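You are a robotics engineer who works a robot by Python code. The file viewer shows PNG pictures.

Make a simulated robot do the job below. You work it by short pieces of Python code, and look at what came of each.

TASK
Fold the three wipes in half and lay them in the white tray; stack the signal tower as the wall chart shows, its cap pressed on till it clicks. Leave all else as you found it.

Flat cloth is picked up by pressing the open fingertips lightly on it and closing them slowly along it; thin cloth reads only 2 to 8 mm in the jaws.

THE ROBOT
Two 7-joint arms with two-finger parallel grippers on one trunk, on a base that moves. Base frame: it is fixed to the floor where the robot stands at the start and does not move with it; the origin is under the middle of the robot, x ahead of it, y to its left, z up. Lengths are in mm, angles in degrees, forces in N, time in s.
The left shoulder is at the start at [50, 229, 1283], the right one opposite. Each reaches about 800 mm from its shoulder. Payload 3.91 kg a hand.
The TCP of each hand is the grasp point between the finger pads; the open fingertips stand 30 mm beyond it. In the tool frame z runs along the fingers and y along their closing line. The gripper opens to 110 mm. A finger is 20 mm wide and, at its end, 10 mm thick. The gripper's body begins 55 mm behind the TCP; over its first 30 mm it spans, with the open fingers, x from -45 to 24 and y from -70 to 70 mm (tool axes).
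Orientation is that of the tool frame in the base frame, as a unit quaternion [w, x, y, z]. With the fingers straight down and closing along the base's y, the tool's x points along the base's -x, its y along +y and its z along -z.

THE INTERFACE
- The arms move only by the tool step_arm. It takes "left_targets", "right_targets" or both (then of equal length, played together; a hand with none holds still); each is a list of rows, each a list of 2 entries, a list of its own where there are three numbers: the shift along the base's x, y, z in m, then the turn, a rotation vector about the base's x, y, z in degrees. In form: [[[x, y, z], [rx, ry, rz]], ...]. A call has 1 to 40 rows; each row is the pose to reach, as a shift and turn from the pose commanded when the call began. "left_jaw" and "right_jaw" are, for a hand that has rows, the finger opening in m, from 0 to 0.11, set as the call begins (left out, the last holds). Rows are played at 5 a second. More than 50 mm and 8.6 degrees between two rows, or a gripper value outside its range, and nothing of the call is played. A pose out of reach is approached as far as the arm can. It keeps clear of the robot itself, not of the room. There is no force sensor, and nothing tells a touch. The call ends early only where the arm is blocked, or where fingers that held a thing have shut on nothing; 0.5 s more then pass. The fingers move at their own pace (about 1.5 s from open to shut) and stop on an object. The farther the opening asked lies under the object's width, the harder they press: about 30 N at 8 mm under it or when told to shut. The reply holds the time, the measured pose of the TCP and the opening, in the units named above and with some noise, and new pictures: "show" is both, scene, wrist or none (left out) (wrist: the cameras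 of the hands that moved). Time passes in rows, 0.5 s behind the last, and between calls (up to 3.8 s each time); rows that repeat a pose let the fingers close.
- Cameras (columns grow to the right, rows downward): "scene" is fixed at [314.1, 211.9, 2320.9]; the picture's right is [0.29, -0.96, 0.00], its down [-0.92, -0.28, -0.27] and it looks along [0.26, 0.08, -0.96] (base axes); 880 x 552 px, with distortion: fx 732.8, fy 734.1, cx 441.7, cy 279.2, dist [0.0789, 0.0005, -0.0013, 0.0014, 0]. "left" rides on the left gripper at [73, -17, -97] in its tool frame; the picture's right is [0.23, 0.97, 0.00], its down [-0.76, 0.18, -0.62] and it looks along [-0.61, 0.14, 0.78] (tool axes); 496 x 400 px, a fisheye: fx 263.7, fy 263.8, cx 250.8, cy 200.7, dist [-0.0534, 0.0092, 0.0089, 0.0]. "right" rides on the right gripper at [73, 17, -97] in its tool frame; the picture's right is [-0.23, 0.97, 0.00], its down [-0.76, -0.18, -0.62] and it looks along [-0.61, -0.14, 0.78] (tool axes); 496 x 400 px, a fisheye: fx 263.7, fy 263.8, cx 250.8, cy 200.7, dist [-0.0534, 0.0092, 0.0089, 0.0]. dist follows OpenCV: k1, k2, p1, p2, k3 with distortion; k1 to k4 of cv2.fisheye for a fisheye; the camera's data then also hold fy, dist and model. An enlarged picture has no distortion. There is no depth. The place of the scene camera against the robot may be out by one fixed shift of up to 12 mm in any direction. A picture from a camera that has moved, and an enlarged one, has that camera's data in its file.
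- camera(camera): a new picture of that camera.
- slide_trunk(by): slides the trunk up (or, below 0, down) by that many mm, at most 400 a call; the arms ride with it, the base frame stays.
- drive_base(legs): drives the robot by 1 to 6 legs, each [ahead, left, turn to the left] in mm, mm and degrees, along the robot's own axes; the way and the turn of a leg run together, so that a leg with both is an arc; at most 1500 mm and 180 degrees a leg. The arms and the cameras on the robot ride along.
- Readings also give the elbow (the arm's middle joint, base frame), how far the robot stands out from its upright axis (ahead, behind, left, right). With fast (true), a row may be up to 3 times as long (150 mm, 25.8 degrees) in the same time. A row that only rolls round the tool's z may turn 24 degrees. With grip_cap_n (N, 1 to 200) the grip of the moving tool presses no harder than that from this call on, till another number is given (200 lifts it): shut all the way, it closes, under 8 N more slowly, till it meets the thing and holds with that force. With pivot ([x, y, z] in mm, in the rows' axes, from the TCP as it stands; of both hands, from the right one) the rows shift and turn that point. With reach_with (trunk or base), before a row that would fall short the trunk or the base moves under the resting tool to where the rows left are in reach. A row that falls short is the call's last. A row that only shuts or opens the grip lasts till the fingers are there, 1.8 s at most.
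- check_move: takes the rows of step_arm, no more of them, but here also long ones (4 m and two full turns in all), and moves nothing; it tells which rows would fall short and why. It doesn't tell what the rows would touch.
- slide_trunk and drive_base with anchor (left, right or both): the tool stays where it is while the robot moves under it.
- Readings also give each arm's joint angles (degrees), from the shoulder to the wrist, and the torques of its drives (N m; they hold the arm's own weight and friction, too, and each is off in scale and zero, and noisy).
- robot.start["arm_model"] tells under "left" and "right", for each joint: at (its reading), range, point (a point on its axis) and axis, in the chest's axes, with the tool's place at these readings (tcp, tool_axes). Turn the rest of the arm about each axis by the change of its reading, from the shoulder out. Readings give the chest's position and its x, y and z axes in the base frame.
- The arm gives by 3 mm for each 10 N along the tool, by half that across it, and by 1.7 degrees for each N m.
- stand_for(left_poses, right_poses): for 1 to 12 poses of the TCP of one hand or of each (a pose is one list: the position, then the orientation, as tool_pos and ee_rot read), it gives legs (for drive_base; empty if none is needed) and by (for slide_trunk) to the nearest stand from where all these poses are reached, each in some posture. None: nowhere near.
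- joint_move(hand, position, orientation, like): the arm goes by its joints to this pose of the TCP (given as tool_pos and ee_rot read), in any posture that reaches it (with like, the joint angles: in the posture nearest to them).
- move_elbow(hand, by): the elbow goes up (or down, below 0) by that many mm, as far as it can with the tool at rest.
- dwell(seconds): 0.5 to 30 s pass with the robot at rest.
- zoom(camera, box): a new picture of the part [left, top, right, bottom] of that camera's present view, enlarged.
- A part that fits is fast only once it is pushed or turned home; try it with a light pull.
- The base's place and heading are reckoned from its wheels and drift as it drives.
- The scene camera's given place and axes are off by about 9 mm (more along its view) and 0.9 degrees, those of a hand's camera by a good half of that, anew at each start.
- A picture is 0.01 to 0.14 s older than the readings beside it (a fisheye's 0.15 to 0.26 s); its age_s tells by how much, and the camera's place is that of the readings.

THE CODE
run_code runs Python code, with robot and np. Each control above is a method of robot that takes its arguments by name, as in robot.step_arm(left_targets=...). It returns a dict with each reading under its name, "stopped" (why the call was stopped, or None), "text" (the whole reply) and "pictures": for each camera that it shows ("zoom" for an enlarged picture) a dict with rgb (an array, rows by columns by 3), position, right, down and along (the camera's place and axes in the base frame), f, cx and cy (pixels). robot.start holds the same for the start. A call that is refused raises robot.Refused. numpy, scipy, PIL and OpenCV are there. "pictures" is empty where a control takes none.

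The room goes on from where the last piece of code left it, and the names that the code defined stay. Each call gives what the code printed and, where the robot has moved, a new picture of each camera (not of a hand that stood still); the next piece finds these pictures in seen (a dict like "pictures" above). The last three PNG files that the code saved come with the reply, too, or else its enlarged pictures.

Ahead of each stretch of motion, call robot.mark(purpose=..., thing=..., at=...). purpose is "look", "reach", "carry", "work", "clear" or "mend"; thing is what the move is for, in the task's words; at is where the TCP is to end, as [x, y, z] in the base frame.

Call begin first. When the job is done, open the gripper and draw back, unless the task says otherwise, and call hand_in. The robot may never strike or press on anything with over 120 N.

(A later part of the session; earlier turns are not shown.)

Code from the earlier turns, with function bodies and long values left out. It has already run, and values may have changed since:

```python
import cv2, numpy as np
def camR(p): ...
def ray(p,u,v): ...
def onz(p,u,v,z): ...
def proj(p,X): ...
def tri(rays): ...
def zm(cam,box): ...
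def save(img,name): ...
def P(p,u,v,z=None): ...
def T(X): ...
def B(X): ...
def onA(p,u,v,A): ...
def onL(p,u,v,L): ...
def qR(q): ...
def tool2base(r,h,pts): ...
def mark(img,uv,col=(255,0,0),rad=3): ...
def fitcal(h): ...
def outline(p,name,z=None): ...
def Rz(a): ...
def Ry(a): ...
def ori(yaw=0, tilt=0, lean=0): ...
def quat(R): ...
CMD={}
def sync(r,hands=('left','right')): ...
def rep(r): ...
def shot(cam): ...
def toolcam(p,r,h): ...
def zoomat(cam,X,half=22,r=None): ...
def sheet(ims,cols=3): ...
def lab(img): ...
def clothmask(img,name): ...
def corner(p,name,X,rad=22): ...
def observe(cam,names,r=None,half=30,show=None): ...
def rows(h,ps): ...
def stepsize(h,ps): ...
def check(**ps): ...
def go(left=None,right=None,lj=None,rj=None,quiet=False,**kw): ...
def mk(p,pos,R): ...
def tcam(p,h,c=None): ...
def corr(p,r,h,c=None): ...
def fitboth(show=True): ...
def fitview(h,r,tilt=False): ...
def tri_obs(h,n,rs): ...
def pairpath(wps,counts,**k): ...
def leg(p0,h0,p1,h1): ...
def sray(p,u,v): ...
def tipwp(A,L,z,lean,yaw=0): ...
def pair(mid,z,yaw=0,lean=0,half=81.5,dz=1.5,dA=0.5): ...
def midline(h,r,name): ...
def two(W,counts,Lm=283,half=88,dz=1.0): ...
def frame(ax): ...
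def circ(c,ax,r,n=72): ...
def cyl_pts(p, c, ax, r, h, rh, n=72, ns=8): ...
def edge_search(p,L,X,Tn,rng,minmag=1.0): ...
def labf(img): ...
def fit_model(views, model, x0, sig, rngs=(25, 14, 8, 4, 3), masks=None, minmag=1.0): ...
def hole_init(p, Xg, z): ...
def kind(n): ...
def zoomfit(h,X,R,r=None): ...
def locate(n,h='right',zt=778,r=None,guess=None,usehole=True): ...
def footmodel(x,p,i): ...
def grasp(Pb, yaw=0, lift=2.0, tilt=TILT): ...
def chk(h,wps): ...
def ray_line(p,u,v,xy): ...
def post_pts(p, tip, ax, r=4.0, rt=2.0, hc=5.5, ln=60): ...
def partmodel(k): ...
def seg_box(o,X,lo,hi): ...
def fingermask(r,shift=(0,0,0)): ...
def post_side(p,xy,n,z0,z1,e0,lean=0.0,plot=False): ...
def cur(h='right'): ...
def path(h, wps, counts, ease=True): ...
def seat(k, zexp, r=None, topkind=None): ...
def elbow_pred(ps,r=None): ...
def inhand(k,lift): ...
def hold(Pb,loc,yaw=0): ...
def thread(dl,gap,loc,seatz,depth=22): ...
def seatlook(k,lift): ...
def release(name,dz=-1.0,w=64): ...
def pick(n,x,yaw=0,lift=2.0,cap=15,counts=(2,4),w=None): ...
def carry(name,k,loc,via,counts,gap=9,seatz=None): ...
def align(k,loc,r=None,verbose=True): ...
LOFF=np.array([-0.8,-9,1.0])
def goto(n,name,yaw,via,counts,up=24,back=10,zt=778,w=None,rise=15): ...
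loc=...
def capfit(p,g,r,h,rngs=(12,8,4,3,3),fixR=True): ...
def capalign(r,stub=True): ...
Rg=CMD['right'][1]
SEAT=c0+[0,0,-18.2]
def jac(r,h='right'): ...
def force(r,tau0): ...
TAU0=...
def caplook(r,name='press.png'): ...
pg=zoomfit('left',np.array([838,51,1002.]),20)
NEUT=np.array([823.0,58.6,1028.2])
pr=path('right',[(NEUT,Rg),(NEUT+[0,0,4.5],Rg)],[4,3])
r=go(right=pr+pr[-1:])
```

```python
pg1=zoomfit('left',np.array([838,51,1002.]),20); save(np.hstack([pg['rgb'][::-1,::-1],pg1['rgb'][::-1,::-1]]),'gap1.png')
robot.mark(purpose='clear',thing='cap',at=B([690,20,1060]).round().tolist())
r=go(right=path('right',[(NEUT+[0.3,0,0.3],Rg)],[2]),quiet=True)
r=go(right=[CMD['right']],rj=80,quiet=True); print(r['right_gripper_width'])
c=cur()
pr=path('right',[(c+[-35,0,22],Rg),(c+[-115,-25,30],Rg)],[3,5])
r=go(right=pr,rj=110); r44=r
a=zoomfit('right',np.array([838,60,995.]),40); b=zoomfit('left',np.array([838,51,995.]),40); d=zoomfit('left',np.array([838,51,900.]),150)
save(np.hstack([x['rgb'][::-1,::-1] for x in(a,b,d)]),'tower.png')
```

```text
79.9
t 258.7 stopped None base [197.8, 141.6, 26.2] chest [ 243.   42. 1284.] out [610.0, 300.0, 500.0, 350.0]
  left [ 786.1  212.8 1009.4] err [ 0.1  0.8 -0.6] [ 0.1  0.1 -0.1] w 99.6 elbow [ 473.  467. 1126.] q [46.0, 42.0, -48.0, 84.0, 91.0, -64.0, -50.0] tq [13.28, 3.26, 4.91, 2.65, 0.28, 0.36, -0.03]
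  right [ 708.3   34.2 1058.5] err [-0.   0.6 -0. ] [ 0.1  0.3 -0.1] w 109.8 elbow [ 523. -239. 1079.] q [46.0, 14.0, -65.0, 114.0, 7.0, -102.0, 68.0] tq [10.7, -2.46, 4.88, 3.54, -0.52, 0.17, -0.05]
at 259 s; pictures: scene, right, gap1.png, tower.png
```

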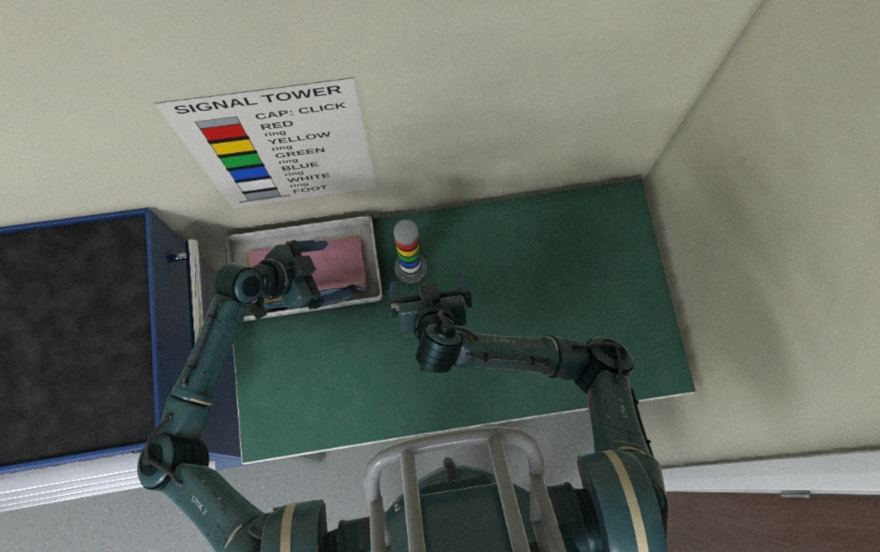

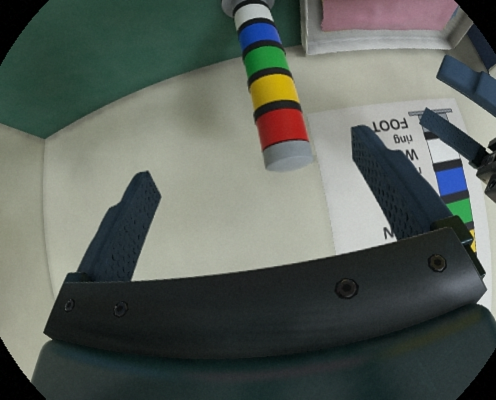

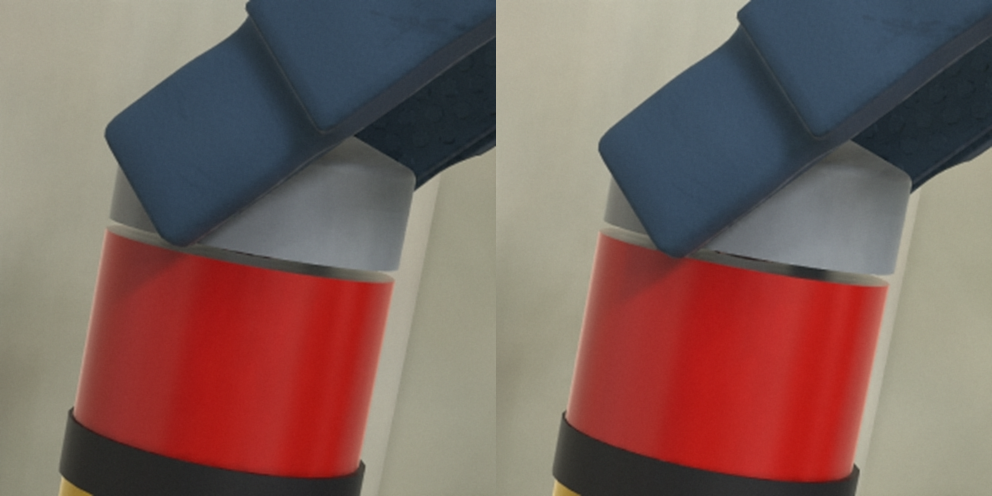

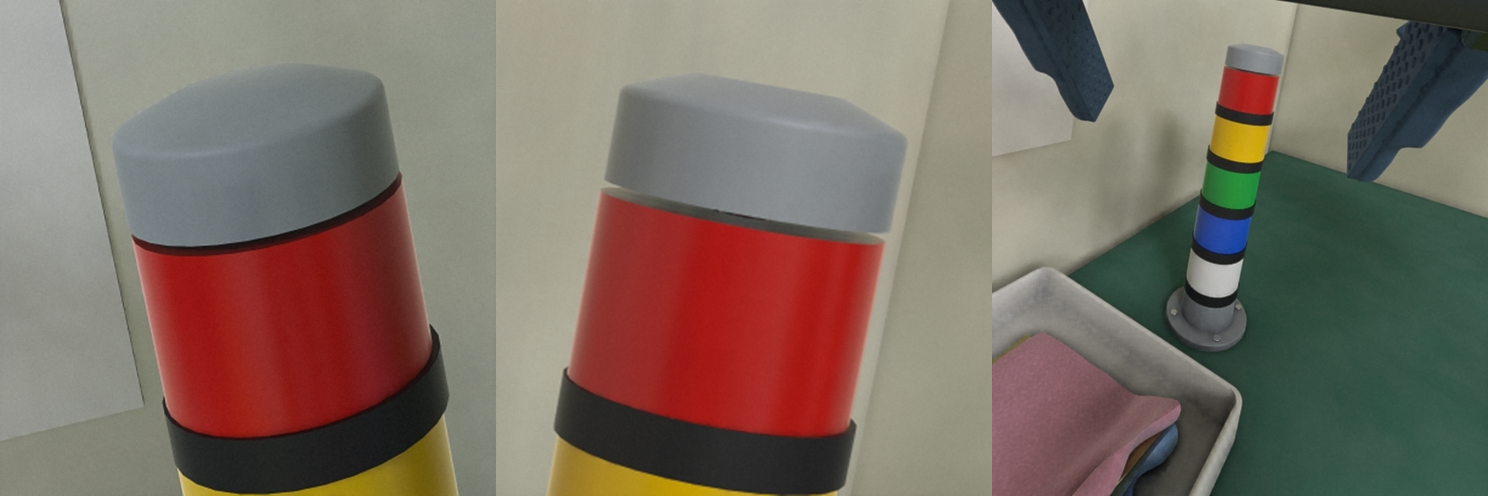

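```python
robot.mark(purpose='clear',thing='white tray',at=B([660,250,1030]).round().tolist())
pl=path('left',[((660,250,1030),ori(-55,40))],[7]); check(left=pl)
r=go(left=pl,lj=110); r45=r
t=zm('scene',[215,195,445,335]); save(t['rgb'],'top.png')
a=zoomfit('left',np.array([860,280,800.]),150); b=zoomfit('right',np.array([860,250,800.]),110)
save(np.hstack([cv2.resize(x['rgb'],None,fx=1.4,fy=1.4,interpolation=cv2.INTER_CUBIC)[::-1,::-1] for x in(a,b)]),'tray.png')
```

```text
{'left': (np.float64(26.9), np.float64(2.5))}
every row is in reach
t 260.4 stopped None base [197.8, 141.6, 26.2] chest [ 243.   42. 1284.] out [500.0, 300.0, 580.0, 350.0]
  left [ 659.9  251.2 1030.1] err [-0.1  1.2  0.1] [-0.1 -0.1 -0.2] w 109.7 elbow [ 368.  555. 1181.] q [31.0, 68.0, -45.0, 123.0, 76.0, -51.0, -12.0] tq [8.09, 5.57, 4.69, 1.48, 0.01, 0.55, -0.06]
  right [ 708.3   34.2 1058.5] err [-0.   0.6 -0. ] [ 0.1  0.3 -0.1] w 109.8 elbow [ 523. -239. 1080.] q [46.0, 14.0, -65.0, 114.0, 7.0, -102.0, 68.0] tq [10.71, -2.23, 4.66, 3.66, -0.56, 0.23, -0.05]
at 260 s; pictures: scene, left, top.png, tray.png
```

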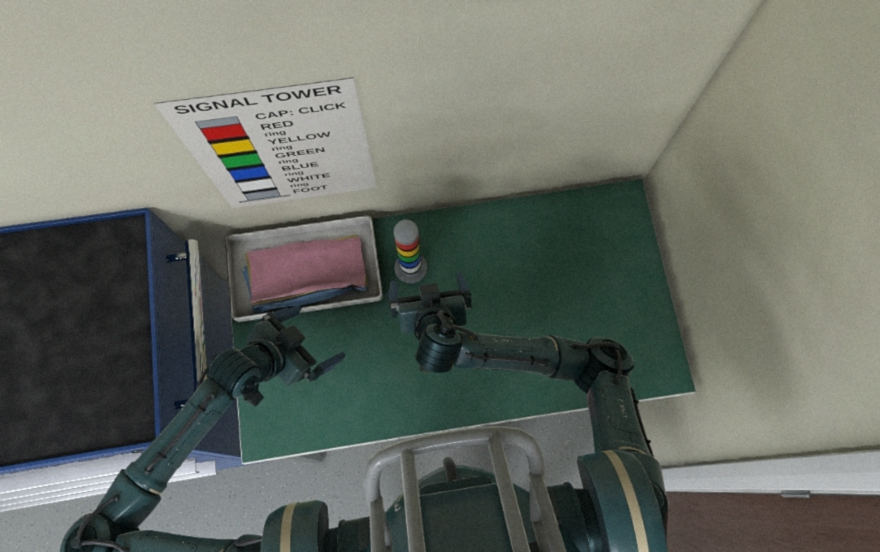

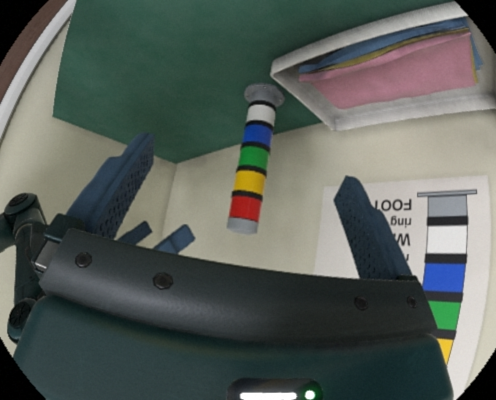

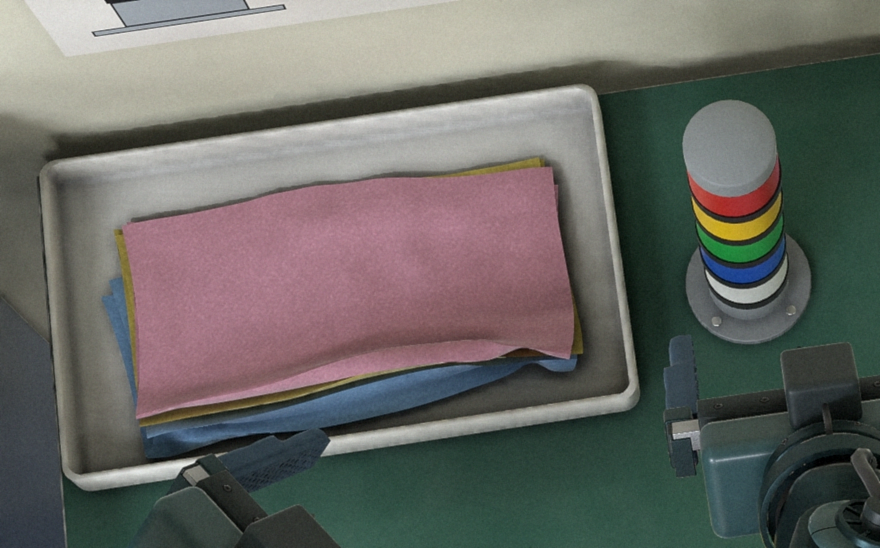

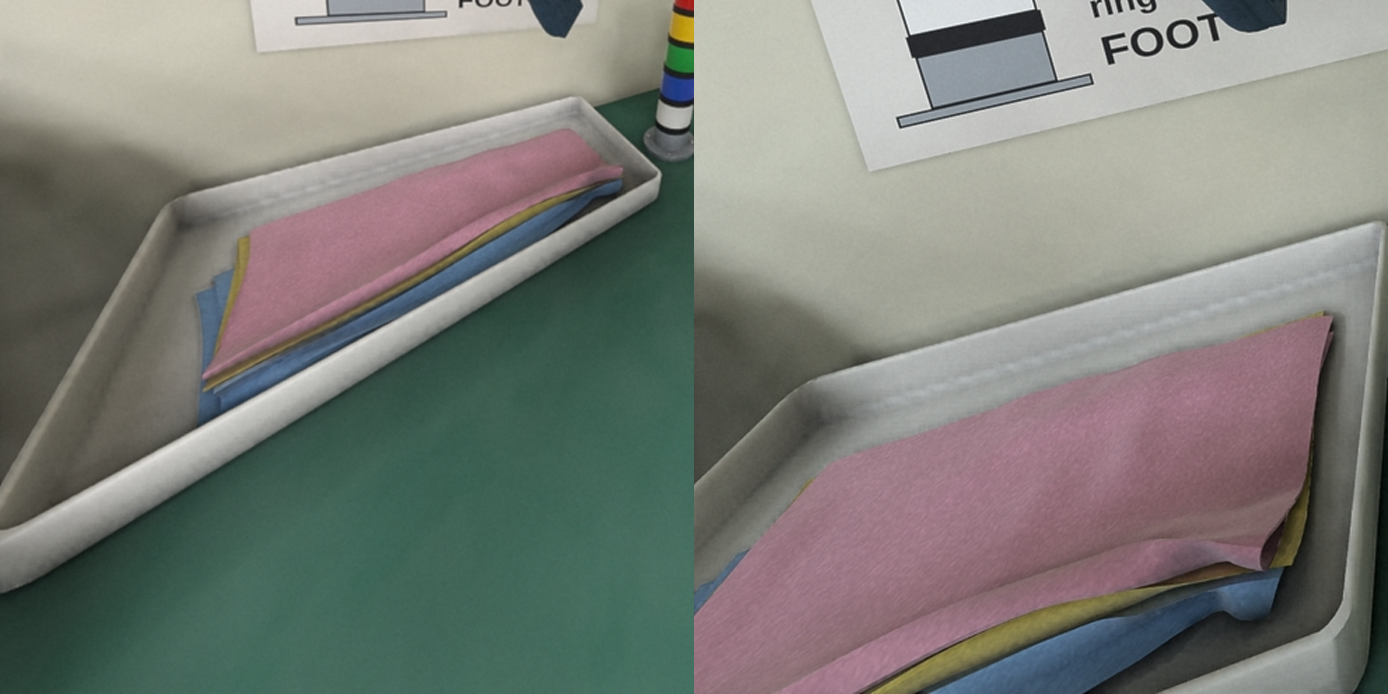

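```python
OFF2=np.array([-6.0,3.0,0])
def sray2(p,u,v):
    o,d=ray(p,u,v); return o+B(OFF2),d
W_=694
def fl(u,v,second): # from the flipped, 1.4x picture to the zoom's pixels
    u=u-W_*second; return ((W_-1-u+0.5)/1.4-0.5,(W_-1-v+0.5)/1.4-0.5)
for n,rs in dict(pinkNL=[sray2(t,137,418),ray(a,*fl(203,377,0))],pinkFL=[sray2(t,123,225),ray(a,*fl(249,237,0))],pinkFR=[sray2(t,553,167),ray(b,*fl(1331,316,1))],pinkNR=[sray2(t,570,358),ray(b,*fl(1266,569,1))],crest=[sray2(t,478,341),ray(b,*fl(1160,540,1))],blueNR=[sray2(t,575,371),ray(b,*fl(1268,613,1))],rimFR=[sray2(t,592,88),ray(a,*fl(581,98,0))]).items():
    X,e=tri(rs); print(n,T(X).round(),e)
ims=[]
for p in (a,b):
    im=p['rgb']
    for (u,v) in ((220,392),(350,355),(420,343)):
        o,d=sray2(t,u,v)
        for z,col in((790,(0,255,0)),(800,(255,255,0)),(810,(255,0,0)),(820,(0,0,255))): im=mark(im,proj(p,o+d*(z-o[2])/d[2]),col,2)
    ims.append(cv2.resize(im,None,fx=1.4,fy=1.4,interpolation=cv2.INTER_CUBIC)[::-1,::-1])
save(np.hstack(ims),'tray.png')
```

```text
pinkNL [807. 401. 804.] [0.7, 0.7]
pinkFL [928. 404. 782.] [0.6, 0.6]
pinkFR [921. 159. 791.] [4.5, 4.5]
pinkNR [802. 161. 805.] [3.2, 3.2]
crest [822. 208. 805.] [0.3, 0.3]
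blueNR [796. 160. 796.] [3.8, 3.8]
rimFR [959. 124. 807.] [2.9, 2.9]
at 260 s; pictures: tray.png
```

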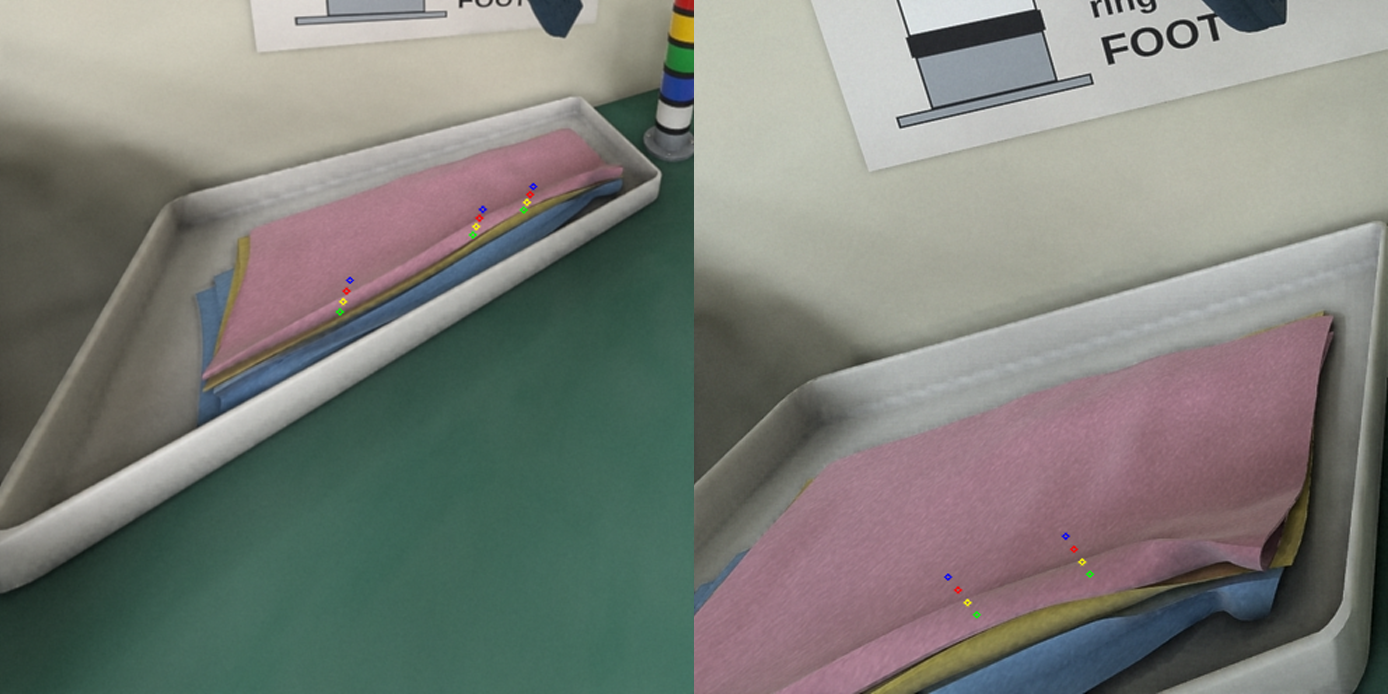

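Request:
hand_in()

```text
Handed in.
```

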